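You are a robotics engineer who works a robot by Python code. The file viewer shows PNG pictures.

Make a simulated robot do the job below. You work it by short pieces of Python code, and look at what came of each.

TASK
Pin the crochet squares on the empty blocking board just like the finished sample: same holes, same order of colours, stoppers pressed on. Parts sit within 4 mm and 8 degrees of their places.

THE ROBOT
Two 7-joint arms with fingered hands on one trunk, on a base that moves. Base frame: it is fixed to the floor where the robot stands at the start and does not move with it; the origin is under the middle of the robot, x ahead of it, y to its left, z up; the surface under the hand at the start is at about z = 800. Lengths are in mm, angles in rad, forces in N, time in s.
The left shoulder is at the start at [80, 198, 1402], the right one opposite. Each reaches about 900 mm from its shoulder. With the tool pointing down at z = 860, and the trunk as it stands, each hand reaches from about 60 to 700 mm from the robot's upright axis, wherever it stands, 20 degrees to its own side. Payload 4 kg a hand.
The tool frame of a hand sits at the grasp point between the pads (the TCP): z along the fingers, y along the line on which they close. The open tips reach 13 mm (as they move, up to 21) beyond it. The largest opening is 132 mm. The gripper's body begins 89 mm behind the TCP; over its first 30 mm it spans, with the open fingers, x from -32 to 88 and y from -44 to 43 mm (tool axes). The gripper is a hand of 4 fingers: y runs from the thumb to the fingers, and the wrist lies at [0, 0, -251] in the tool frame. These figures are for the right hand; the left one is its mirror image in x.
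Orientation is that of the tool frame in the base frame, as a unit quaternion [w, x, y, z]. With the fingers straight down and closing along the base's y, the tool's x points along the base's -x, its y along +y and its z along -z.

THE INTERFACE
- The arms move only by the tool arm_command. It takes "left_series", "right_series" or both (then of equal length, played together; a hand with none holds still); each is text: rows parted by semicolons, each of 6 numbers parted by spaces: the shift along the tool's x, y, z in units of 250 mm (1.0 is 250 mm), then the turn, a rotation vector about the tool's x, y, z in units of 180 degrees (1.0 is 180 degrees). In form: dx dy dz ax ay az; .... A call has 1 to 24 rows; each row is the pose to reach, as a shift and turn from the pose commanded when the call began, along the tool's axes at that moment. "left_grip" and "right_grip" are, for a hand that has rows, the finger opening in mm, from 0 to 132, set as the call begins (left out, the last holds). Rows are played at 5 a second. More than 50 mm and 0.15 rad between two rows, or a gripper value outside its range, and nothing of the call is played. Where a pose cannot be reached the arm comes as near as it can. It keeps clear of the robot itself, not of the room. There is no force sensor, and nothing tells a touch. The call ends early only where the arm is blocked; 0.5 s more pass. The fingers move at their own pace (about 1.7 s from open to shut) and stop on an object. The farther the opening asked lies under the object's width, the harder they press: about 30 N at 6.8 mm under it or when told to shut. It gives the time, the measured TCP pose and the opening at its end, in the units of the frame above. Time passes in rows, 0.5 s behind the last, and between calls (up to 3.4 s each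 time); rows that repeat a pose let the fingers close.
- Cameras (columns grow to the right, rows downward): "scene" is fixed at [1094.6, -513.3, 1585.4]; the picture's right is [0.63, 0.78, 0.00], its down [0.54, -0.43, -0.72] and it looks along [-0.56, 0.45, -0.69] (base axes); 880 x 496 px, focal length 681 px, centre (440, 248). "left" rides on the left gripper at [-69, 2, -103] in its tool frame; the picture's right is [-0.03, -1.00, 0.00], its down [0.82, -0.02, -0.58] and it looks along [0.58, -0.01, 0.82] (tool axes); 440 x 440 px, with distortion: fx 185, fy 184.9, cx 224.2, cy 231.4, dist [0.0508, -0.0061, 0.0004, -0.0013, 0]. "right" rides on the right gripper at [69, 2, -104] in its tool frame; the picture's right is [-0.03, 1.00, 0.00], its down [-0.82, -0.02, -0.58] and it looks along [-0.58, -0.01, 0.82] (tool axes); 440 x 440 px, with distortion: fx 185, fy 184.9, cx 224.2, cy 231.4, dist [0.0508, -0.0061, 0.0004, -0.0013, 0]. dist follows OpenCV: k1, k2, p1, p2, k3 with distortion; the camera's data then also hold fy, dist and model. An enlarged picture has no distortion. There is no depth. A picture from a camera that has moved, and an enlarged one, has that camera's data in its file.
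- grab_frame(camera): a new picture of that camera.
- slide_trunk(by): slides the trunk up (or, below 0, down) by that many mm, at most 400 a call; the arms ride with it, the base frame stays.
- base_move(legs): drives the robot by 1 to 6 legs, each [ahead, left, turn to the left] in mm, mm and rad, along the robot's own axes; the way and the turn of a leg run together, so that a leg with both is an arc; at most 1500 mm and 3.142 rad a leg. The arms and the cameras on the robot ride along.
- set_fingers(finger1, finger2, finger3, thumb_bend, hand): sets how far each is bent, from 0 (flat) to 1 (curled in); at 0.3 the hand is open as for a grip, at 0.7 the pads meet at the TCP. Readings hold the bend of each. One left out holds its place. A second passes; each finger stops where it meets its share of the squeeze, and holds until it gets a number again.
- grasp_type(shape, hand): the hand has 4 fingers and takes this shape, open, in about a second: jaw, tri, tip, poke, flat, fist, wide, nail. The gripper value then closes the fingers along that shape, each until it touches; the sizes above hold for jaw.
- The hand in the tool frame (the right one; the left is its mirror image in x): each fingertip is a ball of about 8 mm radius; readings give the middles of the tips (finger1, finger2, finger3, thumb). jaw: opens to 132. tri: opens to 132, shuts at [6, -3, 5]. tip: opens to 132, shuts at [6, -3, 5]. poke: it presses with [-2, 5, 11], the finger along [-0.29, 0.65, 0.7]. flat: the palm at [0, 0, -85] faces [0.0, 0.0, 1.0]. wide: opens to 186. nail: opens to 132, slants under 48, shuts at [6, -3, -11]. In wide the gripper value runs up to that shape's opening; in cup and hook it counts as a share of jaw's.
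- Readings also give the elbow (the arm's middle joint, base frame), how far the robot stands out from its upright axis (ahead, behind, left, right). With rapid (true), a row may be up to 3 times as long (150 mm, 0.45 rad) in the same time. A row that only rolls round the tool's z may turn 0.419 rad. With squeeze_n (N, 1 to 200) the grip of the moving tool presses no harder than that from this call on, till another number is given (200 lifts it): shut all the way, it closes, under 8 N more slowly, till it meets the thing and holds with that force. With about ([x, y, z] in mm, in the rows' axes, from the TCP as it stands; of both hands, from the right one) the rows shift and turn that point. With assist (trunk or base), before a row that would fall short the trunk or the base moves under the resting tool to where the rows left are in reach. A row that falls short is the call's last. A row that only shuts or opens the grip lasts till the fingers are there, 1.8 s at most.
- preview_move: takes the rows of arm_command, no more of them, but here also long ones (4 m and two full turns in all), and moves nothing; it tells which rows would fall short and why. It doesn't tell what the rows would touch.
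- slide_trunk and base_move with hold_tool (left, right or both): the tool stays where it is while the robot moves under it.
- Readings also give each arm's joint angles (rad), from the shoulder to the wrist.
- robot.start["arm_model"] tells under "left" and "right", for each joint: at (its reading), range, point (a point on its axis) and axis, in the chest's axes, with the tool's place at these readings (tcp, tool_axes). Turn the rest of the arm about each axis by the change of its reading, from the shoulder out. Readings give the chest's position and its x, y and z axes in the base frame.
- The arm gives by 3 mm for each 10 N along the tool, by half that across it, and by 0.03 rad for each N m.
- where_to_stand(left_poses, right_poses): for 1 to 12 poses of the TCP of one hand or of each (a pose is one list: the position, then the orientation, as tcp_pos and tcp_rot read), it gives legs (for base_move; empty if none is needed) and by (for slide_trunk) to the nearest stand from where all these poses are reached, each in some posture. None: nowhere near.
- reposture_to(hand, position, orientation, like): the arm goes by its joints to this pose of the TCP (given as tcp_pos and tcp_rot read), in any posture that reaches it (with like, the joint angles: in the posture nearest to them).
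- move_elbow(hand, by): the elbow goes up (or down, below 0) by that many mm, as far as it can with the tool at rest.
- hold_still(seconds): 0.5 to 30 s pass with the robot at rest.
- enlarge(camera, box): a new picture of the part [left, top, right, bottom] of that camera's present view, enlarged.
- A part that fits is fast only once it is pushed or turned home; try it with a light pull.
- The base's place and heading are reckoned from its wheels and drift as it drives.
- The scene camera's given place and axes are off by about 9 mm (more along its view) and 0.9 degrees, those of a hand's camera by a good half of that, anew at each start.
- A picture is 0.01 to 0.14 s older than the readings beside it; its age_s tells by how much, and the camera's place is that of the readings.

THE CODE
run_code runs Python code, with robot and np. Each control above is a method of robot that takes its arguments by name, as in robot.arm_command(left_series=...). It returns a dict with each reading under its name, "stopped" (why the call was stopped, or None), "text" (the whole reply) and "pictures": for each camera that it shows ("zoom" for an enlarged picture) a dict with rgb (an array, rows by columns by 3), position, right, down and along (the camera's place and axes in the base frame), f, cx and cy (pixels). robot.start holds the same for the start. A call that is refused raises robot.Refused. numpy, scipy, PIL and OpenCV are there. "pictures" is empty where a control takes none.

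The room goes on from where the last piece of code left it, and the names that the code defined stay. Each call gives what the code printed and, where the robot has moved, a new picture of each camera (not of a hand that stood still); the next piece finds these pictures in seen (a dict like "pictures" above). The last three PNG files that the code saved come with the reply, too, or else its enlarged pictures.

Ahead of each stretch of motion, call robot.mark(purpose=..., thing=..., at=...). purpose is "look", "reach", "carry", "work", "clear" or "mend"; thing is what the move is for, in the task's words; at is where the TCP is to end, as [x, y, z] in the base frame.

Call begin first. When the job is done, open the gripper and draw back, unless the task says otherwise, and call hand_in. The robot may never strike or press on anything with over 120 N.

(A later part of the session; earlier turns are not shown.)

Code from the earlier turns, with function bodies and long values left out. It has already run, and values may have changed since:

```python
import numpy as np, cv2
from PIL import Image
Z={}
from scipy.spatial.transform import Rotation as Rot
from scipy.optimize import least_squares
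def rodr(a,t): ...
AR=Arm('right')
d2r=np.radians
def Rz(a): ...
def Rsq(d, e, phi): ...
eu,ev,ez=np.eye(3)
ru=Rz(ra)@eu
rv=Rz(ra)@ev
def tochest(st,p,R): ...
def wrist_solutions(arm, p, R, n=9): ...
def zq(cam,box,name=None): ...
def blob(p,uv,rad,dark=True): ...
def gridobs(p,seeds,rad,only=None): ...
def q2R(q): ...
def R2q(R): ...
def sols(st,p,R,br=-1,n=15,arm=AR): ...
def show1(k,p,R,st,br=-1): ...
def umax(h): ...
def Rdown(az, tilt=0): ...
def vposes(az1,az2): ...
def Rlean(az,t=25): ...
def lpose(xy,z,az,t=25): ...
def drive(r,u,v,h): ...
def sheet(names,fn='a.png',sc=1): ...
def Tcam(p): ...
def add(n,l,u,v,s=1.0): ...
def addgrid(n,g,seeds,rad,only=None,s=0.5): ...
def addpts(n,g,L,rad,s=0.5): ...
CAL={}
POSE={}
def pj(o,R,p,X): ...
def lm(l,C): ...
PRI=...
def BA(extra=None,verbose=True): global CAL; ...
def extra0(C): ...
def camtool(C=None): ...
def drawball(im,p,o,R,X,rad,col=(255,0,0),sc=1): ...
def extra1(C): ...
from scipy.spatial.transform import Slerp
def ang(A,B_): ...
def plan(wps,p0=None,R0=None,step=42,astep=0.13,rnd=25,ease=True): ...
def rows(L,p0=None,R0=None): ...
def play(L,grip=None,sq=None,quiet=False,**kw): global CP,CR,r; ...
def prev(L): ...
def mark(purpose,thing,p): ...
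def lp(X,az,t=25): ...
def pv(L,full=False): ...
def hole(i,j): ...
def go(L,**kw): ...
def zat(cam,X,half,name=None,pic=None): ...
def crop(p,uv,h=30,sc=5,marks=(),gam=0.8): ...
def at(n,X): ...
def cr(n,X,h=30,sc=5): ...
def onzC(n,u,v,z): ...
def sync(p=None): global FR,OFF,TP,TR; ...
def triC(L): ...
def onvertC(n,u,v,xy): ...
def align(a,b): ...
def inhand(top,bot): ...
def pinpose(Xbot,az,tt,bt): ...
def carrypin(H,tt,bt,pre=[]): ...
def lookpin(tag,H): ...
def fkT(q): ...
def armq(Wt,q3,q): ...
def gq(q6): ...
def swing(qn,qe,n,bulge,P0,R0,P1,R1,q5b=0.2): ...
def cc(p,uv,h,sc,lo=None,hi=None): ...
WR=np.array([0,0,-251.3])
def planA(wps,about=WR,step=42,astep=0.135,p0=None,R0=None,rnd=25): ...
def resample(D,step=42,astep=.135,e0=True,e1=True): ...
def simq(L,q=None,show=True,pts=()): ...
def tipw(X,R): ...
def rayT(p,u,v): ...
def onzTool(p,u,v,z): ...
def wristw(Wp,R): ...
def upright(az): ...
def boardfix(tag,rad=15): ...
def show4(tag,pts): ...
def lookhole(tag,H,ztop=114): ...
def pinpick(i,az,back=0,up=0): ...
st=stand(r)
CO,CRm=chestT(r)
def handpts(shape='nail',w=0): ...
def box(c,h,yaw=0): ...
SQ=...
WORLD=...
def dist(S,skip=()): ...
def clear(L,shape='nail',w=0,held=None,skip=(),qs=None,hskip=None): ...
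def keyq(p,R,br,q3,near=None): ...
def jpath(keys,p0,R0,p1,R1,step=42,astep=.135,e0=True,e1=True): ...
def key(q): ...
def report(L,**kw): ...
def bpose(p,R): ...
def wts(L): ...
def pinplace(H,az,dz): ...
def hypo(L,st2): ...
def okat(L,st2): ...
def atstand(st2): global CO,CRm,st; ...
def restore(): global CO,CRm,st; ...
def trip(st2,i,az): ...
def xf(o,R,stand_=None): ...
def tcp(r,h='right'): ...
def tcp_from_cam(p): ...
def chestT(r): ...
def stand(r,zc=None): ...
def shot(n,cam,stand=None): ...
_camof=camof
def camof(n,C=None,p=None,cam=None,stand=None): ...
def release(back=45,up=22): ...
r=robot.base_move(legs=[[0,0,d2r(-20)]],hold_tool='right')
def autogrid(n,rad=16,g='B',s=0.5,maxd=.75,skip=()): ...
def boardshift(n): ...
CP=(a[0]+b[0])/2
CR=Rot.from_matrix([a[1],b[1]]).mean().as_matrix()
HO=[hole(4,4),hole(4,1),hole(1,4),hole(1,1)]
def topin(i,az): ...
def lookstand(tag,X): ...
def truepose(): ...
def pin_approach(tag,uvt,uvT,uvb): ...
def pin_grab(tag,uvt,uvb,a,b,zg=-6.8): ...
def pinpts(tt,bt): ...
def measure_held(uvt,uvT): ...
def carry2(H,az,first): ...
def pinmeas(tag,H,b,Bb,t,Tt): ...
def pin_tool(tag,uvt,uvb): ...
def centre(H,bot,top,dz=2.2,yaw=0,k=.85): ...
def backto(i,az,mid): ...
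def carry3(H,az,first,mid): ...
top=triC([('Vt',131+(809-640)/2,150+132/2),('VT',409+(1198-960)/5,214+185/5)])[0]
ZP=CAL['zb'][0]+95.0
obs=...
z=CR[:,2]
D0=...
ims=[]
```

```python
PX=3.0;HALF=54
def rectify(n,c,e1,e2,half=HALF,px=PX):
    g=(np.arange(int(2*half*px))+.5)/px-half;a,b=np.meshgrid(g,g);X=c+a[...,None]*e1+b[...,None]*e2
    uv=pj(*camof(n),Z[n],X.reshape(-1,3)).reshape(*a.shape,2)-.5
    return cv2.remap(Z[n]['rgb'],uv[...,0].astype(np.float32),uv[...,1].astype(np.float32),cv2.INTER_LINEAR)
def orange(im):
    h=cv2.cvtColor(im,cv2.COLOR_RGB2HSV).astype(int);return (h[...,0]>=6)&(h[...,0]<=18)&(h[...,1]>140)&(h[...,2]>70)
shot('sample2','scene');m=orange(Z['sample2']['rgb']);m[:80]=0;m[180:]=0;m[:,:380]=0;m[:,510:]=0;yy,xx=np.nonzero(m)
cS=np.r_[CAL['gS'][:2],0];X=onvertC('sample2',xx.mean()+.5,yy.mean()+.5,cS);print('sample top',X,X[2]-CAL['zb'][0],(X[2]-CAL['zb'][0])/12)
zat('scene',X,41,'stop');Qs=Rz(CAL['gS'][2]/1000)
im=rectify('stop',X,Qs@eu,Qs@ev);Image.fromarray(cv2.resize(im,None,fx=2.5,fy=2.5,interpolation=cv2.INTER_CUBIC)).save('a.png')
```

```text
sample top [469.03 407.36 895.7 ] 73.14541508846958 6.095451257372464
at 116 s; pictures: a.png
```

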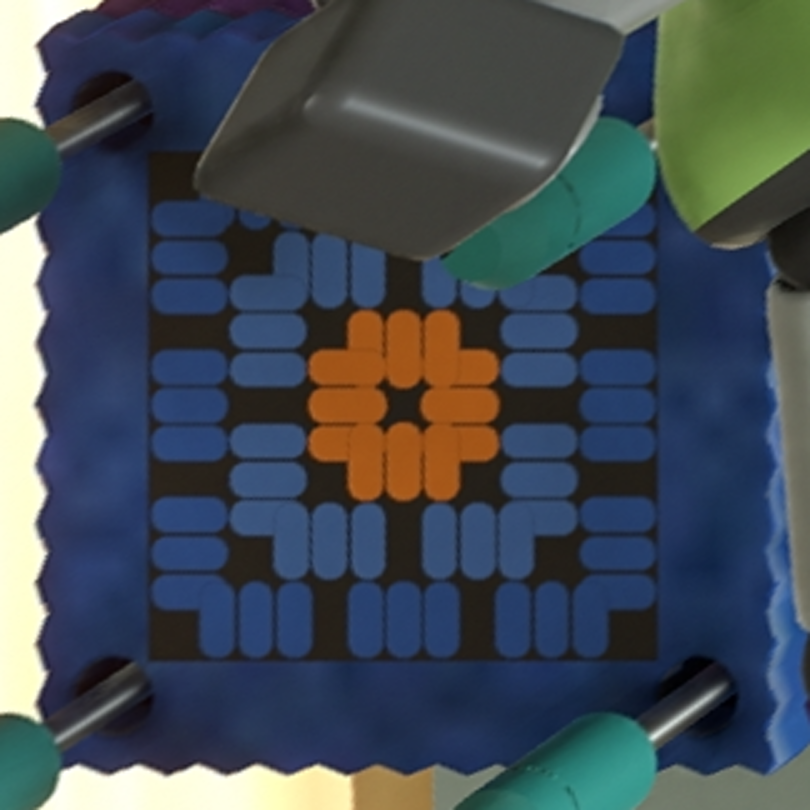

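```python
from scipy.optimize import minimize
im=rectify('sample2',X,Qs@eu,Qs@ev,half=34)
g=im.max(2).astype(np.float32);g=np.clip((g-45)/(85-45),0,1)
TM=np.median([np.rot90(a,k) for a in (g,g.T) for k in range(4)],0).astype(np.float32)
o_=orange(im).astype(np.float32);TO=np.median([np.rot90(a,k) for a in (o_,o_.T) for k in range(4)],0)>.5
def feat(im):
    g=np.log(im.max(2).astype(np.float32)+12);return cv2.GaussianBlur(g,(0,0),1.2)-cv2.GaussianBlur(g,(0,0),9)
TF=cv2.GaussianBlur(TM,(0,0),1.2)-cv2.GaussianBlur(TM,(0,0),9)
gg=(np.arange(TM.shape[0])+.5)/PX-34;GA,GB=np.meshgrid(gg,gg)
def score(n,c,e1,e2,mask=None):
    f=feat(rectify(n,c,e1,e2,half=34));m=(np.abs(GA)<32.5)&(np.abs(GB)<32.5)
    if mask is not None: m&=mask
    a=f[m]-f[m].mean();b=TF[m]-TF[m].mean();return float(a@b/np.sqrt((a@a)*(b@b)+1e-9))
def fitface(n,c,e1,e2,mask=None,rng=9,dofs=None,yaws=(-3,0,3)):
    """in-plane search, then refinement; dofs(x)->(c,e1,e2) may replace the in-plane freedom"""
    best=(-2,)
    for yw in yaws:
        Q=rodr(np.cross(e1,e2),d2r(yw));f=feat(rectify(n,c,Q@e1,Q@e2,half=34+rng));m=(np.abs(GA)<32.5)&(np.abs(GB)<32.5)
        if mask is not None: m&=mask
        S=cv2.matchTemplate(f,(TF*m).astype(np.float32),cv2.TM_CCORR);j,i=np.unravel_index(S.argmax(),S.shape)
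        c2=c+Q@e1*(i/PX-rng)+Q@e2*(j/PX-rng);sc=score(n,c2,Q@e1,Q@e2,mask)
        if sc>best[0]: best=(sc,c2,Q@e1,Q@e2)
    _,c,e1,e2=best;nn=np.cross(e1,e2)
    def par(x):
        Q=rodr(nn,d2r(x[2]));return c+e1*x[0]+e2*x[1],Q@e1,Q@e2
    s_=minimize(lambda x:-score(n,*par(x),mask),np.zeros(3),method='Nelder-Mead',options=dict(initial_simplex=np.vstack([np.zeros(3),np.diag([.5,.5,1])]),xatol=.03,fatol=1e-4))
    return (*par(s_.x),-s_.fun)
for i in range(8): shot('sq%d'%i,'scene')
def bestshot(X):
    return max(('sq%d'%i for i in range(8)),key=lambda n:min(min(q[0],880-q[0],q[1],496-q[1]) for q in [at(n,X+[0,0,z]+rv*a) for z in (-10,35) for a in (-35,35)]))
ims=[];RK={}
for k,c in SQ.items():
    c0=np.array([*c,855.])+3*ru;n=bestshot(c0);cc_,e1,e2,sc=fitface(n,c0,rv,-ez,mask=GB<5,yaws=(0,),rng=12)
    o,_=camof(n);cz=o+(cc_-o)*(855-o[2])/(cc_[2]-o[2]);RK[k]=cz-3*ru
    print(k,n,cc_-c0,'at z855',RK[k],'tilt %.1f score %.2f'%(np.degrees(e1[2]),sc));ims.append(rectify(n,cc_,e1,e2,px=2))
Image.fromarray(np.vstack([np.hstack(ims[:6]),np.hstack(ims[6:])])).save('a.png')
```

```text
g1 sq0 [-0.09 -1.2  -2.65] at z855 [ 547.29 -224.59  855.  ] tilt 0.1 score 0.91
w1 sq0 [-0.13 -1.75 -2.91] at z855 [ 609.23 -229.06  855.  ] tilt 0.1 score 0.92
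p1 sq1 [-0.1  -1.3  -3.17] at z855 [ 671.21 -233.53  855.  ] tilt 0.2 score 0.91
b1 sq6 [-0.14 -1.89 -3.62] at z855 [ 733.19 -237.99  855.  ] tilt 0.2 score 0.97
w2 sq2 [-0.35 -4.65 -0.8 ] at z855 [557.36 -84.62 855.  ] tilt 0.2 score 0.98
b2 sq2 [-0.31 -4.12 -0.78] at z855 [619.32 -89.08 855.  ] tilt 0.2 score 0.90
y2 sq3 [-0.27 -3.58 -0.83] at z855 [681.33 -93.53 855.  ] tilt 0.2 score 0.98
r2 sq7 [-0.23 -3.06 -0.84] at z855 [743.3 -98.  855. ] tilt 0.2 score 0.98
g3 sq4 [-0.29 -3.83  1.45] at z855 [567.45  55.38 855.  ] tilt 0.2 score 0.89
r3 sq4 [-0.25 -3.32  1.66] at z855 [629.45  50.91 855.  ] tilt 0.2 score 0.97
y3 sq5 [-0.21 -2.82  1.97] at z855 [691.4   46.44 855.  ] tilt 0.2 score 0.98
p3 sq5 [-0.18 -2.33  2.48] at z855 [753.29  41.99 855.  ] tilt 0.0 score 0.73
at 116 s; pictures: a.png
```

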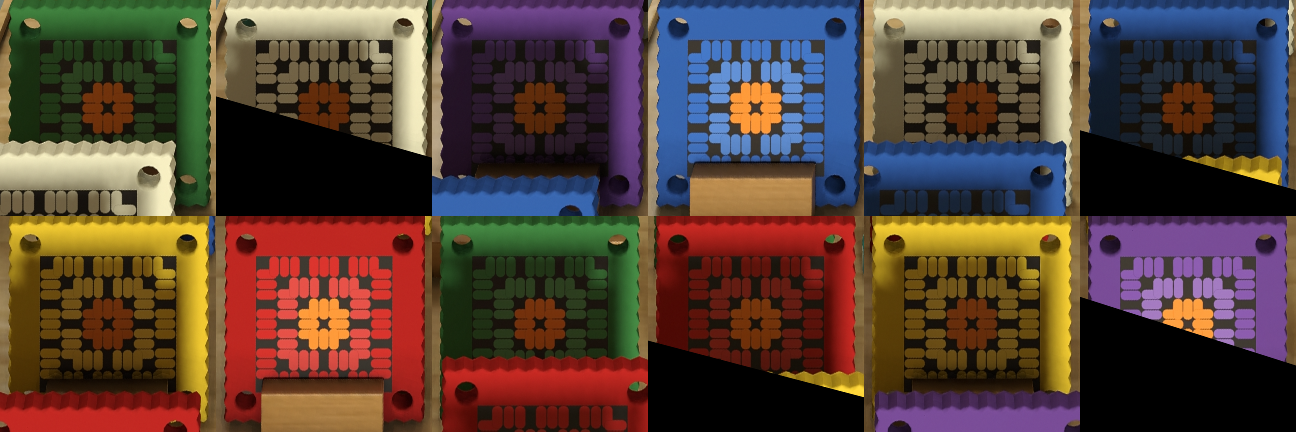

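```python
ra=d2r(-4.12);ru=Rz(ra)@eu;rv=Rz(ra)@ev
ZTOP=904.5
for k in RK: RK[k]=RK[k]+[0.45,-0.1,0];WORLD[k]=box([*RK[k][:2],855.5],[3.5,49.5,49.5],-4.12)
BC=np.r_[CAL['gB'][:2],CAL['zb'][0]]
def selfm(q):
    ps=AR.fk(q,True)[2];return min(np.hypot(max(p[0]+50,0),max(-p[1]-150,0))-46 for p in ps[2:4])
def margin2(st_,p,R,br=-1):
    s=[q for q in wrist_solutions(AR,*tochest(st_,p,R),12) if q[5]*br>0]
    if not s: return -1
    pc,Rc=tochest(st_,p,R);w=pc-251.3*Rc[:,2]-AR.P[1]
    jm=max(min(q[0]-AR.rg[0,0],AR.rg[0,1]-q[0],q[1]-AR.rg[1,0],2.86-abs(q[4]),(2.86-abs(q[5]))/2,3-abs(q[6]),selfm(q)/150) for q in s)
    return min(jm,(647-np.linalg.norm(w))/150)
def sqp(phi):
    P={}
    for k,zs in (('b1',(906,935)),('g1',(906,935)),('g3',(906,935)),('w2',(906,935)),('b2',(1015,)),('r2',(1015,))):
        for z in zs: P[k+str(z)]=((*RK[k][:2],z),Rsq(-ez,rv,phi))
    d=np.array([0,np.cos(d2r(8)),-np.sin(d2r(8))])
    P['lo']=((760,418,880),Rsq(d,-eu,phi));P['hi']=((760,418,945),Rsq(ev,-eu,phi));return P
for phi in (0,6,12):
    res=[]
    for h in (35,40,45,50):
        for vb in (215,255,295):
            for zc in (1320,1340,1360):
                P=sqp(phi);m={k:margin2((96,vb,h,zc),*v) for k,v in P.items()};k=min(m,key=m.get);res.append((round(m[k],2),h,vb,zc,k))
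    res.sort(reverse=True);print(phi,res[:7])
```

```text
0 [(np.float64(0.09), 45, 255, 1340, 'g1906'), (np.float64(0.07), 45, 215, 1340, 'b21015'), (np.float64(0.05), 45, 255, 1320, 'b21015'), (np.float64(0.05), 40, 255, 1340, 'lo'), (np.float64(0.04), 40, 255, 1320, 'b21015'), (np.float64(0.03), 40, 215, 1340, 'lo'), (np.float64(0.03), 35, 295, 1320, 'b1906')]
6 [(np.float64(0.12), 45, 255, 1360, 'lo'), (np.float64(0.12), 45, 255, 1340, 'g1906'), (np.float64(0.11), 40, 295, 1320, 'b1906'), (np.float64(0.11), 40, 255, 1340, 'g3935'), (np.float64(0.1), 45, 255, 1320, 'b21015'), (np.float64(0.1), 45, 215, 1360, 'g3935'), (np.float64(0.1), 45, 215, 1340, 'g3935')]
12 [(np.float64(0.15), 45, 255, 1360, 'g3935'), (np.float64(0.15), 40, 295, 1340, 'g3935'), (np.float64(0.14), 45, 255, 1340, 'g3935'), (np.float64(0.13), 35, 295, 1360, 'g3935'), (np.float64(0.12), 40, 295, 1360, 'b1906'), (np.float64(0.11), 45, 295, 1340, 'g1906'), (np.float64(0.11), 45, 295, 1320, 'g1906')]
at 116 s; pictures: none, as the robot has not moved
```

```python
mark('reach','blue crochet square',np.r_[RK['b2'][:2],905])
a=r['robot x, y, heading'][2]
r=robot.base_move(legs=[[0,0,0.389-a]],hold_tool='right');print(r['stopped'],r['robot x, y, heading'],r['chest position'])
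r=robot.slide_trunk(by=1347-r['chest position'][2],hold_tool='right');print(r['stopped'],r['chest position'],r['right_joint angles'])
r=robot.grasp_type(shape='jaw',hand='right');print(r['time'])
CUR=4;CAL['st4']=np.zeros(3);PRI['st4']=(np.zeros(3),[3,3,8])
sync();zat('right',hole(2,2),60,'G4',FR);print(tcp(r)[0],CP)
```

```text
None [184.9, 197.3, 0.384] [184.5, 201.2, 1381.8]
None [184.8, 199.6, 1349.3] [0.773, -0.358, 0.244, 1.609, -1.803, 1.114, 2.74]
121.0
[693.33 379.56 963.  ] [693.22 385.58 963.89]
at 121 s; pictures: scene, right, left, 529_zoom.png
```

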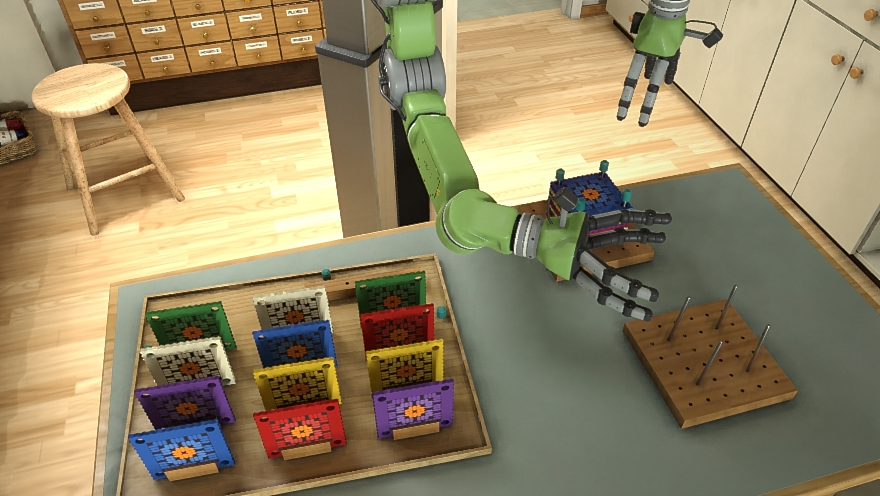

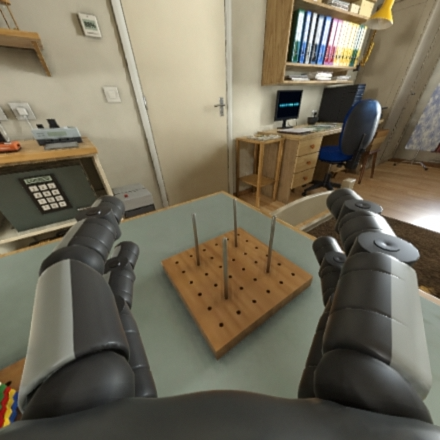

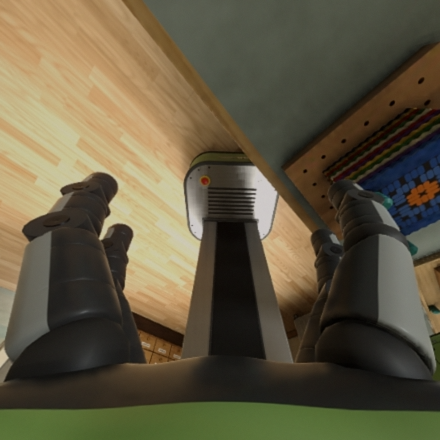

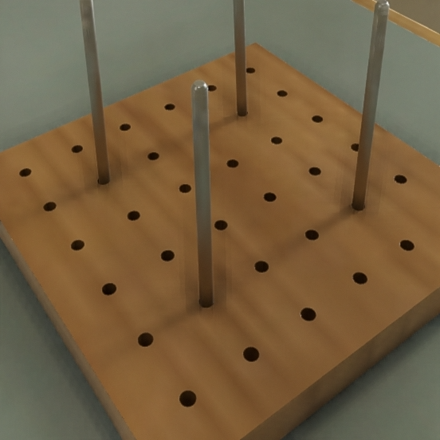

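```python
def regstand(n,k,rad=13,skip=((1,1),(1,4),(4,1),(4,4))):
    for it in range(2):
        X=[];uv=[]
        for i in range(6):
            for j in range(6):
                if (i,j) in skip: continue
                q=at(n,hole(i,j));b=blob(Z[n],q,rad+4*(1-it))
                if b is not None and np.linalg.norm(b[:2]+.5-q)<(14 if it==0 else 4): X.append(hole(i,j));uv.append(b[:2]+.5)
        X=np.array(X);uv=np.array(uv)
        def f(x):
            C=dict(CAL);C['st%d'%k]=x[:3];o,R=_camof(None,C,Z[n],'right',k)
            return np.r_[((pj(o+x[3:6],Rot.from_rotvec(x[6:]/1000).as_matrix()@R,Z[n],X)-uv)/.3).ravel(),x[:3]/[4,4,10],x[3:6]/.7,x[6:]/2.]
        s_=least_squares(f,np.r_[CAL['st%d'%k],np.zeros(6)],loss='soft_l1');CAL['st%d'%k]=s_.x[:3]
    print(len(X),s_.x,np.median(np.abs(f(s_.x)[:-9]))*.3)
regstand('G4',4)
a,b=tcp(r),tcp_from_cam(Z['G4']);CP=(a[0]+b[0])/2;CR=Rot.from_matrix([a[1],b[1]]).mean().as_matrix();print(a[0],b[0]);restore();print(st)
PHI=6;TIP=np.array([0,0,5.3]);DEP=9
def sqpick(k,up=0):
    R=Rsq(-ez,rv,PHI);return np.r_[RK[k][:2],ZTOP-DEP+up]-R@TIP,R
qa=AR.ik(CRm.T@(CP-CO),CRm.T@CR,np.array(r['right_joint angles']))[0];print(qa)
pe_,Re_=sqpick('b2',30);k4=keyq(pe_,Re_,-1,1.1);print(k4)
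D=jpath([key(qa),([570,150,1060],.45,-1.5,0,2.6),([600,60,1160],.8,-0.5,-1.0,1.5),key(keyq(*sqpick('b2',55),-1,1.1))],CP,CR,*sqpick('b2',55))
L=resample(D+[(pe_,Re_)],step=47,astep=.145);print(len(L));report(L,shape='jaw',w=40);print(pv(L[:24]))
```

```text
16 [ 0.9  -1.82  2.75  0.03 -0.05  1.46  2.41 -0.29  0.35] 0.0303475624934606
[693.74 379.38 963.  ] [692.61 380.6  962.74]
(np.float64(94.20797979990012), np.float64(253.6182975499507), np.float64(44.94430252145846), np.float64(1349.3))
[ 0.77 -0.35  0.24  1.6  -1.8   1.11  2.74]
[ 1.39 -0.23  1.07  1.12  0.84 -2.44  0.37]
33
[ 0.77 -0.36  0.25  1.62 -1.8   1.03  2.74] [707. 370. 967.] wr [550. 174. 967.] az 51 pitch 0 (27, 'g3')
[ 0.77 -0.36  0.26  1.65 -1.79  0.9   2.73] [730. 351. 978.] wr [552. 173. 979.] az 45 pitch 0 (34, 'g3')
[ 0.78 -0.37  0.28  1.67 -1.77  0.77  2.73] [751. 327. 992.] wr [554. 172. 990.] az 38 pitch -1 (41, 'g3')
[ 0.79 -0.37  0.29  1.7  -1.74  0.64  2.72] [ 770.  300. 1011.] wr [ 556.  169. 1001.] az 32 pitch -2 (48, 'g3')
[ 0.8  -0.37  0.29  1.73 -1.71  0.51  2.71] [ 787.  271. 1031.] wr [ 559.  166. 1013.] az 25 pitch -4 (56, 'g3')
[ 0.81 -0.36  0.3   1.76 -1.68  0.38  2.71] [ 800.  238. 1052.] wr [ 562.  163. 1024.] az 18 pitch -6 (65, 'g3')
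[ 0.82 -0.36  0.31  1.78 -1.66  0.25  2.71] [ 809.  203. 1074.] wr [ 564.  159. 1036.] az 10 pitch -9 (74, 'g3')
[ 0.84 -0.37  0.35  1.79 -1.67  0.12  2.74] [ 814.  167. 1096.] wr [ 567.  154. 1049.] az 3 pitch -11 (84, 'g3')
[ 0.86 -0.42  0.47  1.74 -1.69 -0.01  2.8 ] [ 815.  129. 1116.] wr [ 570.  150. 1061.] az -5 pitch -13 (94, 'g3')
[ 0.88 -0.49  0.64  1.65 -1.68 -0.14  2.79] [ 812.   91. 1134.] wr [ 574.  143. 1074.] az -12 pitch -14 (105, 'g3')
[ 0.9  -0.56  0.8   1.56 -1.61 -0.25  2.73] [ 807.   53. 1149.] wr [ 577.  135. 1087.] az -20 pitch -14 (117, 'g3')
[ 0.94 -0.62  0.95  1.48 -1.52 -0.35  2.62] [ 799.   15. 1158.] wr [ 581.  125. 1100.] az -27 pitch -13 (128, 'g3')
[ 0.97 -0.67  1.09  1.39 -1.42 -0.44  2.5 ] [ 791.  -20. 1163.] wr [ 585.  114. 1113.] az -33 pitch -11 (141, 'g3')
[ 1.01 -0.72  1.22  1.29 -1.3  -0.52  2.35] [ 783.  -53. 1161.] wr [ 588.  102. 1125.] az -39 pitch -8 (153, 'g3')
[ 1.04 -0.76  1.35  1.2  -1.18 -0.6   2.19] [ 775.  -81. 1154.] wr [ 592.   90. 1137.] az -43 pitch -4 (165, 'g3')
[ 1.07 -0.79  1.46  1.09 -1.04 -0.66  2.03] [ 767. -105. 1142.] wr [ 595.   79. 1147.] az -47 pitch 1 (175, 'g3')
[ 1.1  -0.81  1.57  0.99 -0.91 -0.73  1.87] [ 759. -124. 1125.] wr [ 598.   67. 1155.] az -50 pitch 7 (160, 'r2')
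[ 1.13 -0.81  1.63  0.93 -0.75 -0.8   1.71] [ 750. -137. 1105.] wr [ 601.   57. 1162.] az -52 pitch 13 (143, 'r2')
[ 1.16 -0.78  1.62  0.92 -0.58 -0.91  1.54] [ 741. -146. 1083.] wr [ 603.   47. 1167.] az -54 pitch 20 (128, 'r2')
[ 1.18 -0.75  1.63  0.9  -0.43 -1.01  1.39] [ 732. -150. 1063.] wr [ 605.   37. 1173.] az -56 pitch 26 (112, 'y2')
[ 1.2  -0.72  1.63  0.88 -0.3  -1.11  1.25] [ 724. -151. 1044.] wr [ 607.   28. 1178.] az -57 pitch 32 (98, 'y2')
[ 1.23 -0.69  1.63  0.86 -0.17 -1.22  1.13] [ 715. -148. 1027.] wr [ 609.   18. 1182.] az -58 pitch 38 (84, 'y2')
[ 1.25 -0.66  1.63  0.84 -0.06 -1.33  1.02] [ 706. -144. 1012.] wr [ 611.    9. 1187.] az -58 pitch 44 (73, 'y2')
[ 1.26 -0.63  1.63  0.82  0.05 -1.43  0.91] [ 698. -137.  998.] wr [ 613.    1. 1191.] az -58 pitch 50 (63, 'y2')
[ 1.28 -0.61  1.63  0.8   0.15 -1.54  0.81] [ 689. -130.  987.] wr [ 614.   -8. 1194.] az -59 pitch 55 (53, 'y2')
[ 1.3  -0.58  1.63  0.77  0.24 -1.64  0.72] [ 679. -122.  978.] wr [ 616.  -16. 1197.] az -59 pitch 61 (45, 'y2')
[ 1.32 -0.55  1.63  0.74  0.33 -1.74  0.62] [ 670. -114.  971.] wr [ 617.  -24. 1200.] az -60 pitch 66 (43, 'y2')
[ 1.33 -0.52  1.63  0.72  0.41 -1.84  0.54] [ 660. -107.  965.] wr [ 618.  -32. 1202.] az -61 pitch 70 (42, 'b2')
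[ 1.35 -0.5   1.63  0.69  0.49 -1.94  0.45] [ 649. -100.  961.] wr [ 619.  -40. 1204.] az -63 pitch 75 (35, 'b2')
[ 1.37 -0.47  1.63  0.66  0.56 -2.03  0.37] [639. -95. 958.] wr [ 620.  -48. 1205.] az -68 pitch 79 (34, 'b2')
[ 1.38 -0.44  1.63  0.63  0.63 -2.12  0.28] [628. -91. 957.] wr [ 621.  -56. 1206.] az -79 pitch 82 (37, 'b2')
[ 1.39 -0.42  1.61  0.6   0.66 -2.16  0.2 ] [620. -89. 949.] wr [ 622.  -62. 1199.] az -94 pitch 84 (37, 'b2')
[ 1.39 -0.42  1.56  0.61  0.63 -2.1   0.17] [620. -89. 931.] wr [ 622.  -62. 1181.] az -94 pitch 84 (23, 'b2')
every row is in reach
at 121 s; pictures: scene
```

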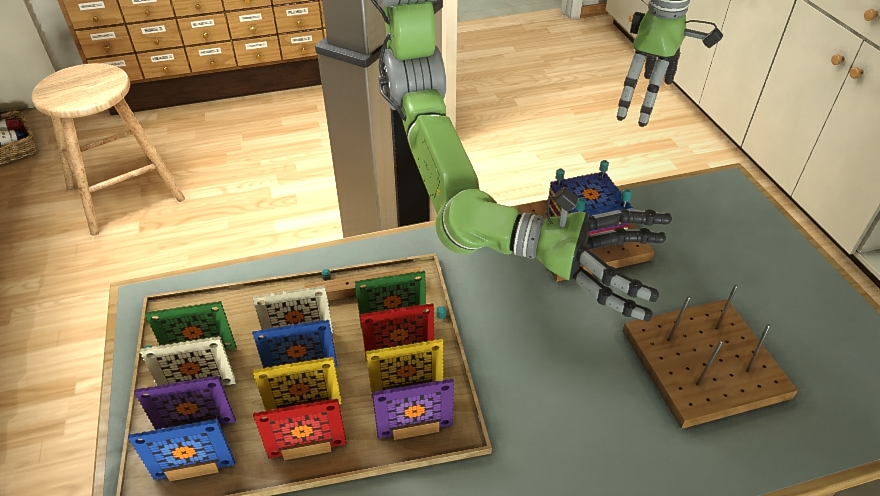

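```python
D=jpath([key(qa),([580,160,1025],.35,-1.45,0,2.4),([605,70,1130],.8,-0.25,-0.85,1.2),key(keyq(*sqpick('b2',50),-1,1.1))],CP,CR,*sqpick('b2',50))
L=resample(D+[sqpick('b2',27)],step=52,astep=.19);cl=clear(L,shape='jaw',w=40,qs=simq(L,show=False));print(len(L),cl,np.array([l[0] for l in L]).max(0))
assert len(L)<=24 and min(c[0] for c in cl)>=12
mark('reach','blue crochet square',sqpick('b2')[0]);go(L,grip=22,rapid=True);sync();print(r['right_fingertips'])
zq('right',[150,130,300,280],'h1');shot('h1','right');zat('scene',np.r_[RK['b2'][:2],900],50,'s1')
```

```text
22 [(25, 'g3'), (29, 'g3'), (34, 'g3'), (40, 'g3'), (47, 'g3'), (56, 'g3'), (67, 'g3'), (80, 'g3'), (96, 'g3'), (117, 'g3'), (119, 'p3'), (102, 'r2'), (81, 'r2'), (64, 'r2'), (52, 'r2'), (43, 'r2'), (34, 'y2'), (27, 'y2'), (33, 'b2'), (27, 'b2'), (36, 'b2'), (21, 'b2')] [ 829.75  366.21 1092.39]
t 126.0 stop None cmd [619.81 -88.62 927.77] err [-0.49 -2.13  0.63] ang [ 1.14 -7.32  0.85] w 22.0 q [ 1.4  -0.39  1.42  0.79  0.69 -2.19  0.21]
[[18.0, 18.7, 4.7], [-18.2, 18.8, 5.6], [-17.6, -19.0, 4.8], [18.0, -18.9, 3.9]]
at 126 s; pictures: scene, right, 536_zoom.png, 537_zoom.png
```

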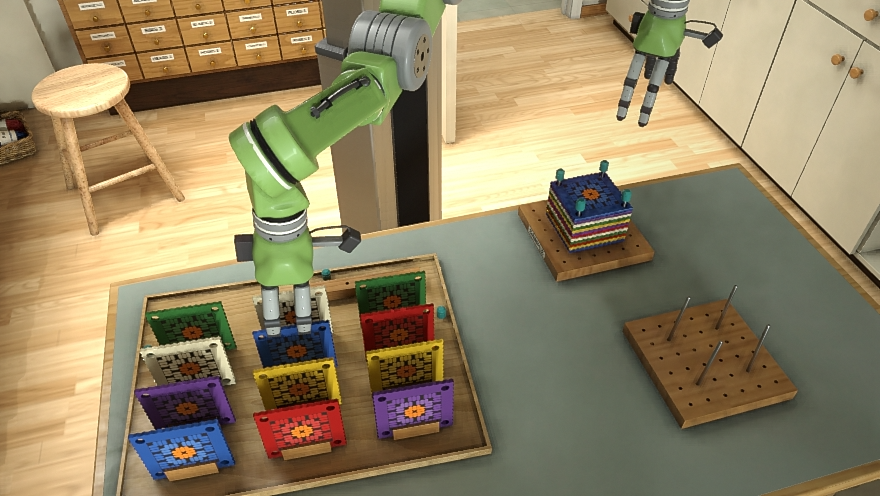

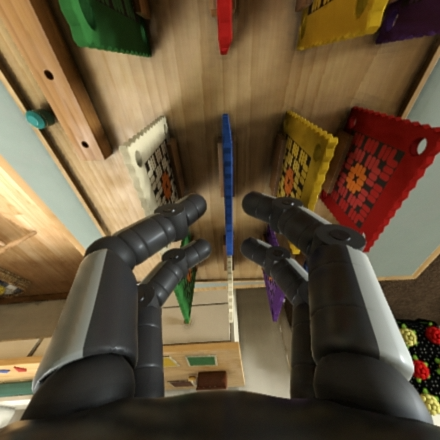

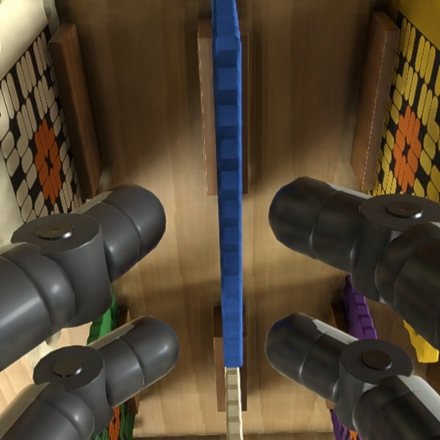

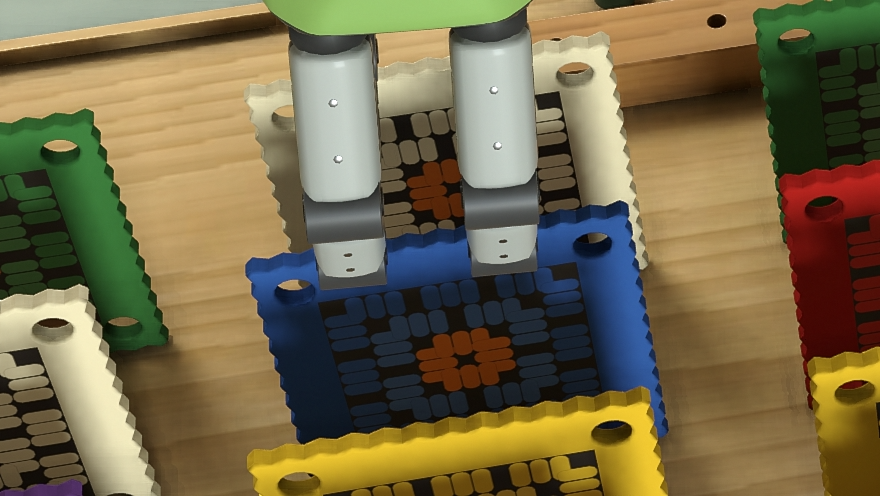

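```python
def edge_tool(p,uv1,uv2):
    o,d1=rayT(p,*uv1);_,d2=rayT(p,*uv2);v=CR.T@(rv*97.5)
    k=np.linalg.lstsq(np.stack([d1,-d2],1),v,rcond=None)[0];return o+d1*k[0],o+d2*k[1]
a,b=edge_tool(Z['h1'],(226,39),(233,367));m=(a+b)/2;print(a,b,'mid',m,'world-cmd',CP+CR@m-np.r_[RK['b2'][:2],ZTOP])
PO=CP+CR@m-np.r_[RK['b2'][:2],ZTOP]
p,R=sqpick('b2');p=p+PO*[1,1,.7]
go(plan([(p,R)],step=14),quiet=True)
play([(CP,CR)]*2,grip=0,sq=20);print(r['right_fingertips']);sync()
zq('right',[165,150,295,280],'h1');zat('scene',np.r_[RK['b2'][:2],890],42,'s1');sheet(['h1','s1'])
```

```text
[51.77  3.02 16.5 ] [-45.19   3.32  26.69] mid [ 3.29  3.17 21.6 ] world-cmd [3.27 1.34 1.45]
t 128.6 stop None cmd [623.08 -87.29 901.79] err [ 0.08 -0.22 -0.29] ang [ 3.07 -1.2   2.23] w 2.4 q [ 1.39 -0.37  1.35  0.78  0.64 -2.11  0.18]
[[18.2, 8.3, 5.3], [-18.2, 9.1, 5.0], [-18.2, -6.8, 5.4], [17.5, -6.8, 4.6]]
at 129 s; pictures: scene, right, a.png
```

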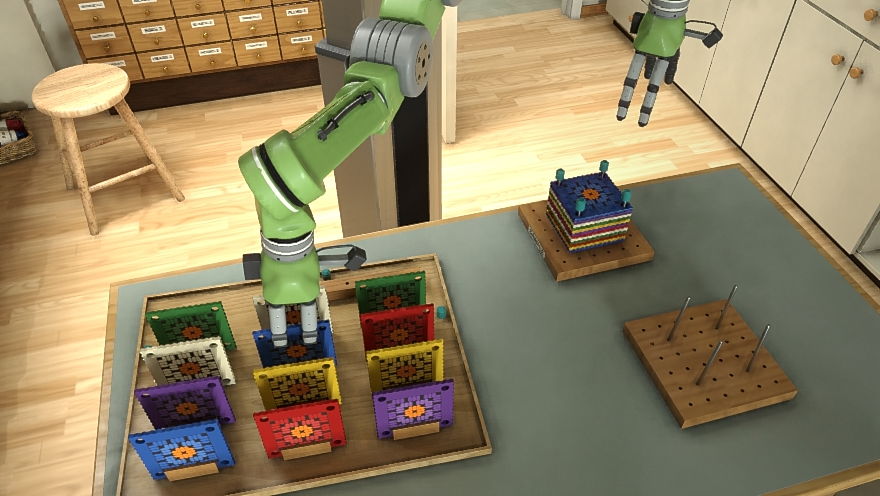

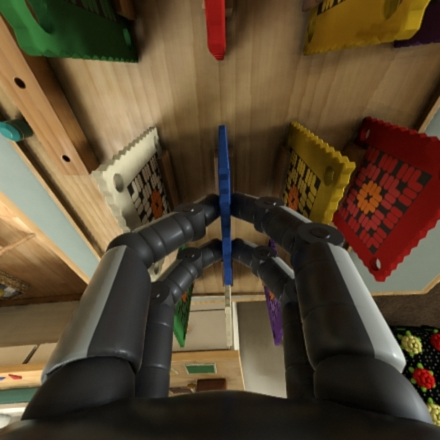

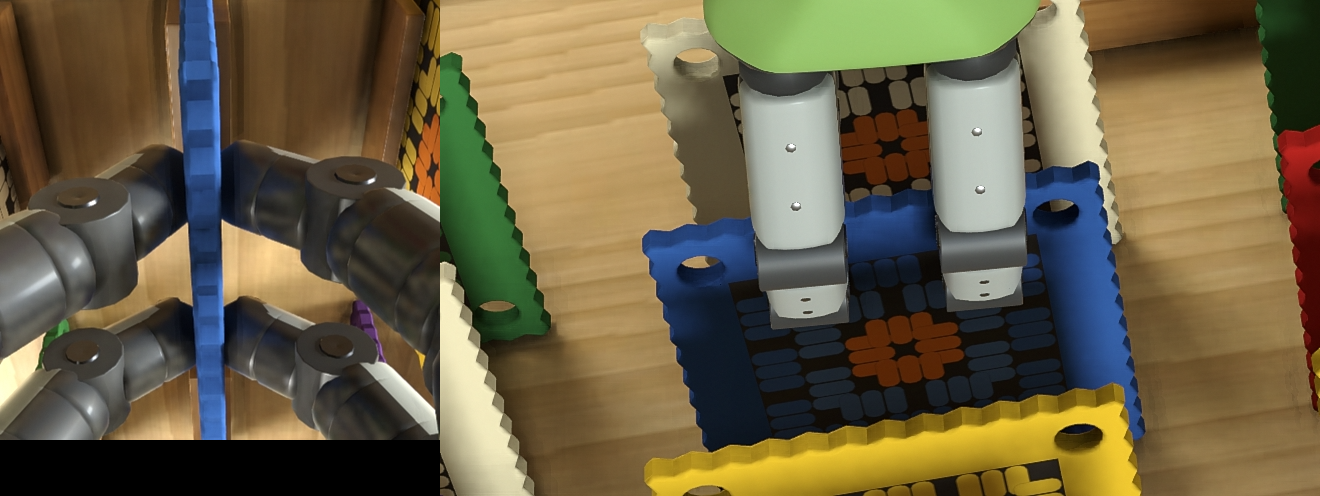

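```python
Rp0=sqpick('b2')[1];dT=Rp0.T@-ez;eT=Rp0.T@rv
# plate in the tool: centre, e1 (ends along +u), e2 (ends along +v), n (ends up)
HAND0=(TIP+dT*(49-DEP),np.stack([-eT,dT,np.cross(-eT,dT)],1));print(HAND0)
HAND=HAND0
def Rplate(pitch,roll,yaw=0): return Rz(d2r(yaw)+CAL['gB'][2]/1000)@rodr(eu,-d2r(pitch))@rodr(ev,d2r(roll))
def plate2tcp(c,Rp,H=None):
    H=H or HAND;R=Rp@H[1].T;return np.array(c,float)-R@H[0],R
def platepts(H=None):
    H=H or HAND;return np.array([[*(H[0]+H[1]@[a,b,0]),3] for a in (-46,-23,0,23,46) for b in (-46,-23,0,23,46)])
AB=np.array([[39,39],[39,-39],[-39,39],[-39,-39.]])
def holes_of(c,Rp): return np.array([c+Rp@[a,b,-3] for a,b in AB])
def hover(Rp,dz,xy=(0,0)):
    c=BC+[xy[0],xy[1],0];c[2]+=ZP+dz-holes_of(c,Rp)[:,2].min();return c
def sqcarry(k,Rp,xy,lift,dz=7):
    p0,R0=CP,CR;pe,Re=plate2tcp(hover(Rp,dz,xy),Rp);sl=Slerp([0,1],Rot.from_matrix([R0,Re]))
    def mid(sw,ro):
        # swing toward +v by sw, roll about the fingers by ro (fractions)
        Rs=rodr(ru,d2r(90*sw))@R0;Rfull=rodr(ru,d2r(90))@R0;return Rs@Rot.from_rotvec(Rot.from_matrix(Rfull.T@Re).as_rotvec()*ro).as_matrix()
    D0=[(p0+[0,0,z],R0) for z in (8,22)]
    W0=p0+R0@WR;We=pe+Re@WR;u0=W0[0]
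    if lift:
        W=[(p0+[0,0,95],R0,20),(*wristw([u0+.25*(We[0]-u0),W0[1]+.2*(We[1]-W0[1]),1235],mid(.25,.05)),50),(*wristw([u0+.65*(We[0]-u0),W0[1]+.65*(We[1]-W0[1]),1130],mid(.62,.5)),60)]
    else:
        W=[(p0+[0,0,34],R0,8),(*wristw([u0,max(W0[1]+20,20),1175],mid(.22,0)),40),(*wristw([u0+.5*(We[0]-u0),125,1110],mid(.58,.45)),60)]
    W+=[(*wristw(We+[-8,-14,42],mid(.97,.95)),25),(pe,Re)]
    return D0+planA(W,p0=D0[-1][0],step=52,astep=.17)
Rp=Rplate(8,3.5);L=sqcarry('b2',Rp,(-3,-1),True)
print(len(L));report(L,shape='jaw',w=0,held=platepts(),skip=('b2',));print(pv(L[:24]))
```

```text
(array([ 4.18, -0.  , 45.08]), array([[-0.99,  0.1 ,  0.  ],
       [ 0.  , -0.  ,  1.  ],
       [ 0.1 ,  0.99,  0.  ]]))
19
[ 1.39 -0.36  1.36  0.77  0.65 -2.14  0.19] [623. -87. 910.] wr [ 625.  -61. 1160.] az -94 pitch 84 (23, 'y2', 0, 'tray')
[ 1.39 -0.37  1.4   0.77  0.67 -2.18  0.22] [623. -87. 924.] wr [ 625.  -61. 1174.] az -94 pitch 84 (32, 'y2', 14, 'tray')
[ 1.39 -0.37  1.48  0.75  0.73 -2.27  0.27] [623. -87. 953.] wr [ 625.  -61. 1203.] az -94 pitch 84 (54, 'y2', 40, 'r3')
[ 1.37 -0.38  1.62  0.68  0.85 -2.41  0.38] [628. -72. 991.] wr [ 629.  -55. 1242.] az -93 pitch 86 (84, 'y2', 22, 'r3')
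[ 1.33 -0.39  1.62  0.68  1.07 -2.53  0.52] [639. -24. 991.] wr [ 637.  -41. 1242.] az 83 pitch 86 (74, 'r3', 7, 'r3')
[ 1.28 -0.4   1.62  0.67  1.25 -2.59  0.64] [650.  24. 989.] wr [ 646.  -24. 1235.] az 85 pitch 79 (68, 'r3', 14, 'r3')
[ 1.23 -0.41  1.63  0.64  1.33 -2.55  0.65] [662.  70. 984.] wr [ 654.   -6. 1223.] az 84 pitch 72 (63, 'y3', 20, 'y3')
[ 1.19 -0.41  1.57  0.68  1.4  -2.48  0.55] [677. 109. 980.] wr [ 661.   10. 1210.] az 81 pitch 66 (56, 'y3', 4, 'y3')
[ 1.14 -0.4   1.49  0.72  1.45 -2.4   0.44] [690. 151. 973.] wr [ 669.   28. 1192.] az 80 pitch 60 (59, 'y3', 37, 'y3')
[ 1.09 -0.38  1.42  0.75  1.5  -2.32  0.32] [700. 192. 968.] wr [ 677.   48. 1172.] az 81 pitch 54 (76, 'r3', 67, 'table')
[ 1.04 -0.35  1.34  0.77  1.55 -2.25  0.19] [706. 231. 964.] wr [ 684.   66. 1153.] az 83 pitch 48 (94, 'y3', 69, 'table')
[ 1.   -0.32  1.27  0.77  1.61 -2.2   0.06] [708. 267. 962.] wr [ 691.   83. 1133.] az 85 pitch 43 (111, 'y3', 72, 'bp3')
[ 0.96 -0.28  1.17  0.8   1.64 -2.08 -0.12] [721. 298. 961.] wr [ 698.   99. 1113.] az 83 pitch 37 (113, 'bp3', 38, 'bp3')
[ 0.92 -0.23  1.07  0.81  1.67 -1.97 -0.31] [733. 326. 962.] wr [ 704.  113. 1092.] az 82 pitch 31 (90, 'bp3', 12, 'bp3')
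[ 0.89 -0.18  0.98  0.81  1.73 -1.89 -0.5 ] [742. 351. 964.] wr [ 709.  126. 1071.] az 82 pitch 25 (70, 'bp3', 6, 'bp1')
[ 0.86 -0.13  0.9   0.79  1.81 -1.83 -0.69] [747. 373. 967.] wr [ 715.  138. 1050.] az 82 pitch 19 (54, 'bp3', 12, 'bp1')
[ 0.83 -0.07  0.82  0.77  1.9  -1.8  -0.87] [747. 392. 972.] wr [ 720.  150. 1031.] az 83 pitch 14 (44, 'bp3', 30, 'bp0')
[ 0.8   0.01  0.71  0.71  1.96 -1.76 -1.06] [752. 409. 959.] wr [ 726.  163. 1001.] az 84 pitch 10 (22, 'bp3', 18, 'bp0')
[ 0.78  0.09  0.62  0.65  1.98 -1.73 -1.19] [756. 418. 942.] wr [731. 171. 978.] az 84 pitch 8 (8, 'bp3', 5, 'bp0')
every row is in reach
at 129 s; pictures: scene
```

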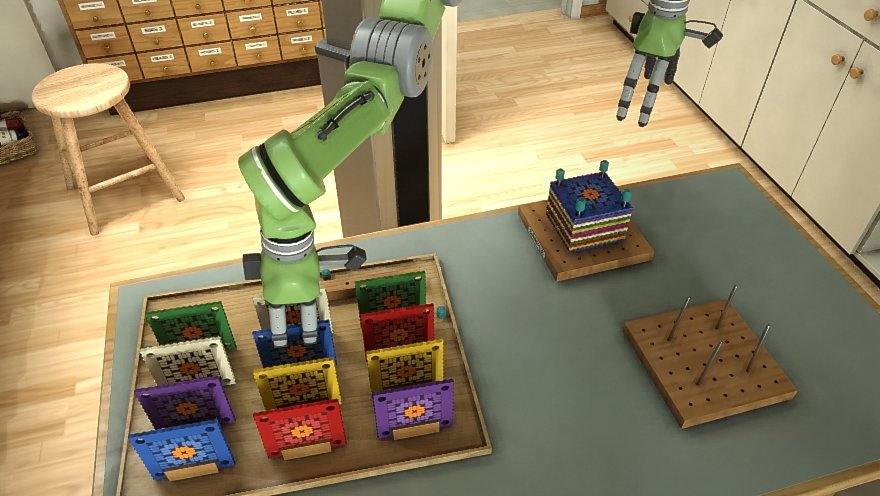

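```python
import inspect
WORLD.pop('b2',None)
def sqcarry(k,Rp,xy,lift,dz=7,hz=(1250,1160,62)):
    p0,R0=CP,CR;pe,Re=plate2tcp(hover(Rp,dz,xy),Rp)
    def mid(sw,ro):
        Rs=rodr(ru,d2r(90*sw))@R0;Rfull=rodr(ru,d2r(90))@R0;return Rs@Rot.from_rotvec(Rot.from_matrix(Rfull.T@Re).as_rotvec()*ro).as_matrix()
    D0=[(p0+[0,0,z],R0) for z in (8,24)]
    W0=p0+R0@WR;We=pe+Re@WR;u0=W0[0]
    if lift:
        W=[(p0+[0,0,112],R0,20),(*wristw([u0+.12*(We[0]-u0),W0[1]+.2*(We[1]-W0[1]),hz[0]],mid(.27,.05)),50),(*wristw([u0+.62*(We[0]-u0),W0[1]+.62*(We[1]-W0[1]),hz[1]],mid(.64,.5)),60)]
    else:
        W=[(p0+[0,0,36],R0,8),(*wristw([u0,max(W0[1]+20,20),1185],mid(.22,0)),40),(*wristw([u0+.5*(We[0]-u0),115,1135],mid(.58,.45)),60)]
    W+=[(*wristw(We+[-8,-18,hz[2]],mid(.96,.93)),25),(pe,Re)]
    return D0+planA(W,p0=D0[-1][0],step=52,astep=.17)
L=sqcarry('b2',Rplate(8,3.5),(-3,-1),True,dz=9)
report(L,shape='jaw',w=6,held=platepts()); print(len(L),pv(L))
```

```text
[ 1.39 -0.36  1.36  0.77  0.65 -2.14  0.19] [623. -87. 910.] wr [ 625.  -61. 1160.] az -94 pitch 84 (21, 'y2', 0, 'tray')
[ 1.39 -0.37  1.41  0.77  0.68 -2.19  0.22] [623. -87. 926.] wr [ 625.  -61. 1176.] az -94 pitch 84 (31, 'y2', 16, 'tray')
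[ 1.39 -0.37  1.49  0.75  0.73 -2.28  0.27] [623. -87. 956.] wr [ 625.  -61. 1206.] az -94 pitch 84 (54, 'y2', 40, 'r3')
[ 1.38 -0.37  1.63  0.69  0.84 -2.44  0.38] [ 624.  -84. 1006.] wr [ 626.  -58. 1256.] az -94 pitch 84 (96, 'y2', 38, 'r3')
[ 1.35 -0.39  1.63  0.73  1.13 -2.63  0.59] [ 631.  -34. 1008.] wr [ 629.  -45. 1259.] az 81 pitch 88 (92, 'r3', 13, 'r3')
[ 1.31 -0.41  1.62  0.75  1.39 -2.76  0.78] [ 638.   16. 1006.] wr [ 634.  -29. 1253.] az 85 pitch 80 (85, 'r3', 7, 'r3')
[ 1.26 -0.44  1.63  0.75  1.53 -2.77  0.87] [ 647.   66. 1004.] wr [ 641.  -10. 1243.] az 86 pitch 72 (80, 'r3', 11, 'r3')
[ 1.22 -0.43  1.56  0.8   1.6  -2.71  0.78] [ 663.  104. 1002.] wr [ 648.    4. 1232.] az 82 pitch 66 (78, 'r3', 20, 'y3')
[ 1.17 -0.4   1.46  0.86  1.64 -2.62  0.67] [678. 145. 999.] wr [ 657.   21. 1217.] az 80 pitch 60 (80, 'y3', 47, 'y3')
[ 1.11 -0.37  1.36  0.91  1.68 -2.53  0.55] [691. 186. 997.] wr [ 667.   40. 1200.] az 81 pitch 54 (95, 'r3', 84, 'y3')
[ 1.07 -0.33  1.27  0.95  1.72 -2.44  0.42] [699. 225. 996.] wr [ 677.   58. 1182.] az 82 pitch 48 (109, 'r3', 100, 'table')
[ 1.02 -0.29  1.19  0.96  1.77 -2.37  0.28] [704. 261. 996.] wr [ 686.   75. 1163.] az 84 pitch 42 (128, 'y3', 87, 'bp3')
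[ 0.98 -0.24  1.07  0.99  1.77 -2.24  0.09] [716. 293. 994.] wr [ 694.   91. 1142.] az 84 pitch 36 (136, 'bp3', 56, 'bp3')
[ 0.94 -0.19  0.96  1.01  1.77 -2.09 -0.12] [730. 322. 992.] wr [ 701.  107. 1119.] az 82 pitch 30 (110, 'bp3', 36, 'bp3')
[ 0.9  -0.14  0.86  1.01  1.8  -1.98 -0.34] [739. 348. 991.] wr [ 708.  121. 1095.] az 82 pitch 25 (88, 'bp3', 20, 'bp1')
[ 0.86 -0.08  0.77  0.99  1.85 -1.89 -0.55] [745. 372. 990.] wr [ 715.  136. 1071.] az 83 pitch 19 (71, 'bp3', 36, 'bp1')
[ 0.83 -0.03  0.69  0.96  1.93 -1.85 -0.75] [746. 392. 993.] wr [ 720.  148. 1049.] az 84 pitch 13 (59, 'bp3', 49, 'bp0')
[ 0.8   0.06  0.56  0.86  1.96 -1.77 -1.01] [753. 410. 962.] wr [ 727.  164. 1004.] az 84 pitch 10 (22, 'bp3', 22, 'bp0')
[ 0.78  0.13  0.48  0.8   1.98 -1.73 -1.14] [756. 418. 944.] wr [731. 171. 980.] az 84 pitch 8 (8, 'bp3', 7, 'bp0')
19 every row is in reach
at 129 s; pictures: scene
```

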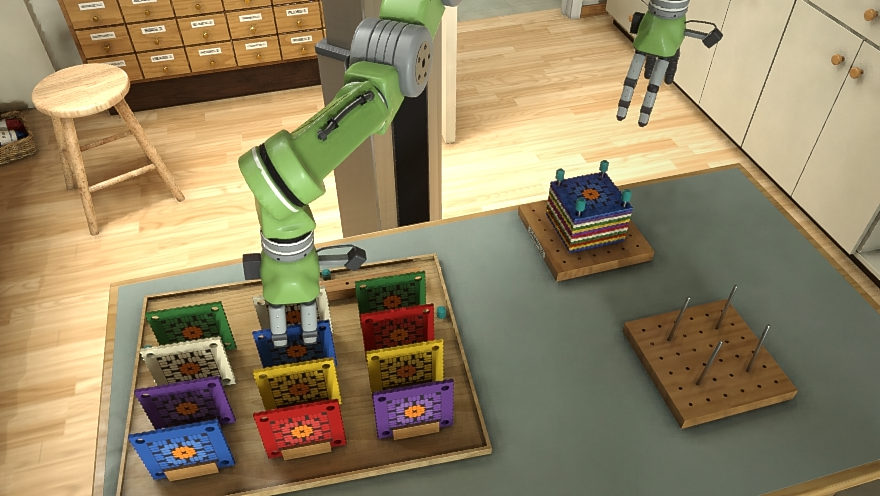

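```python
def sqcarry(k,Rp,xy,lift,dz=7,hz=(1268,1175,66),up=128):
    p0,R0=CP,CR;pe,Re=plate2tcp(hover(Rp,dz,xy),Rp)
    def mid(sw,ro):
        Rs=rodr(ru,d2r(90*sw))@R0;Rfull=rodr(ru,d2r(90))@R0;return Rs@Rot.from_rotvec(Rot.from_matrix(Rfull.T@Re).as_rotvec()*ro).as_matrix()
    D0=[(p0+[0,0,z],R0) for z in (8,24)]
    W0=p0+R0@WR;We=pe+Re@WR;u0=W0[0]
    if lift:
        W=[(p0+[0,0,up],R0,25),(*wristw([u0+.16*(We[0]-u0),W0[1]+.2*(We[1]-W0[1]),hz[0]],mid(.27,.05)),50),(*wristw([u0+.62*(We[0]-u0),W0[1]+.62*(We[1]-W0[1]),hz[1]],mid(.64,.5)),60)]
    else:
        W=[(p0+[0,0,36],R0,8),(*wristw([u0,max(W0[1]+20,20),1185],mid(.22,0)),40),(*wristw([u0+.5*(We[0]-u0),115,1135],mid(.58,.45)),60)]
    W+=[(*wristw(We+[-8,-18,hz[2]],mid(.96,.93)),25),(pe,Re)]
    return D0+planA(W,p0=D0[-1][0],step=52,astep=.17)
L=sqcarry('b2',Rplate(8,3.5),(-3,-1),True,dz=12)
report(L,shape='jaw',w=6,held=platepts()); print(len(L),pv(L))
print([j['range'] for j in robot.start['arm_model']['right']['joints']] if 'joints' in robot.start['arm_model']['right'] else robot.start['arm_model']['right'].keys())
```

```text
[ 1.39 -0.36  1.36  0.77  0.65 -2.14  0.19] [623. -87. 910.] wr [ 625.  -61. 1160.] az -94 pitch 84 (21, 'y2', 0, 'tray')
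[ 1.39 -0.37  1.41  0.77  0.68 -2.19  0.22] [623. -87. 926.] wr [ 625.  -61. 1176.] az -94 pitch 84 (31, 'y2', 16, 'tray')
[ 1.39 -0.37  1.49  0.75  0.74 -2.28  0.27] [623. -87. 957.] wr [ 625.  -61. 1207.] az -94 pitch 84 (55, 'y2', 40, 'r3')
[ 1.39 -0.36  1.63  0.69  0.85 -2.45  0.38] [ 623.  -87. 1009.] wr [ 625.  -61. 1258.] az -94 pitch 84 (98, 'y2', 42, 'r3')
[ 1.35 -0.35  1.63  0.73  1.16 -2.7   0.64] [ 631.  -45. 1024.] wr [ 630.  -48. 1275.] az 71 pitch 89 (109, 'r3', 30, 'r3')
[ 1.31 -0.37  1.63  0.75  1.43 -2.83  0.84] [ 639.    6. 1024.] wr [ 636.  -32. 1272.] az 85 pitch 81 (104, 'r3', 24, 'r3')
[ 1.26 -0.4   1.63  0.74  1.57 -2.83  0.93] [ 648.   57. 1022.] wr [ 643.  -14. 1263.] az 86 pitch 74 (99, 'r3', 20, 'r3')
[ 1.22 -0.41  1.61  0.76  1.66 -2.79  0.88] [ 664.   99. 1019.] wr [ 650.    2. 1251.] az 82 pitch 67 (96, 'r3', 20, 'y3')
[ 1.17 -0.39  1.51  0.84  1.71 -2.71  0.78] [ 679.  139. 1016.] wr [ 659.   19. 1236.] az 80 pitch 61 (95, 'y3', 51, 'y3')
[ 1.12 -0.35  1.39  0.92  1.74 -2.61  0.65] [ 691.  181. 1013.] wr [ 668.   38. 1218.] az 81 pitch 55 (107, 'y3', 90, 'y3')
[ 1.07 -0.31  1.28  0.97  1.78 -2.52  0.52] [ 700.  222. 1012.] wr [ 677.   56. 1200.] az 82 pitch 48 (120, 'r3', 115, 'table')
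[ 1.02 -0.28  1.19  1.    1.81 -2.43  0.37] [ 704.  259. 1011.] wr [ 686.   73. 1180.] az 84 pitch 42 (137, 'y3', 96, 'bp3')
[ 0.98 -0.23  1.06  1.04  1.81 -2.29  0.17] [ 715.  291. 1008.] wr [ 694.   90. 1157.] az 84 pitch 36 (145, 'bp3', 64, 'bp3')
[ 0.94 -0.17  0.94  1.07  1.79 -2.13 -0.06] [ 729.  321. 1005.] wr [ 701.  106. 1132.] az 83 pitch 31 (118, 'bp3', 44, 'bp1')
[ 0.9  -0.12  0.83  1.07  1.81 -2.01 -0.28] [ 739.  348. 1001.] wr [ 708.  121. 1106.] az 82 pitch 25 (96, 'bp3', 29, 'bp1')
[ 0.86 -0.07  0.74  1.04  1.86 -1.91 -0.51] [745. 372. 999.] wr [ 715.  136. 1079.] az 83 pitch 19 (79, 'bp3', 45, 'bp1')
[ 0.83 -0.02  0.66  1.01  1.93 -1.86 -0.72] [ 746.  392. 1000.] wr [ 721.  149. 1056.] az 84 pitch 13 (65, 'bp3', 56, 'bp0')
[ 0.8   0.07  0.53  0.91  1.96 -1.77 -0.99] [753. 411. 966.] wr [ 728.  164. 1008.] az 84 pitch 10 (25, 'bp3', 25, 'bp0')
[ 0.78  0.13  0.45  0.84  1.98 -1.74 -1.12] [756. 418. 947.] wr [731. 171. 983.] az 84 pitch 8 (9, 'bp3', 10, 'bp0')
19 right hand would fall short: row 7 (row 7: joint 3, 6 at its end (1 is at the shoulder); short by 34.0 mm and 0.087 rad; another posture of the arm reaches the last pose; with assist the robot looks for a place from which the rows are in reach)
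dict_keys(['at', 'range', 'point', 'axis', 'slides', 'tcp', 'tool_axes'])
at 129 s; pictures: scene
```

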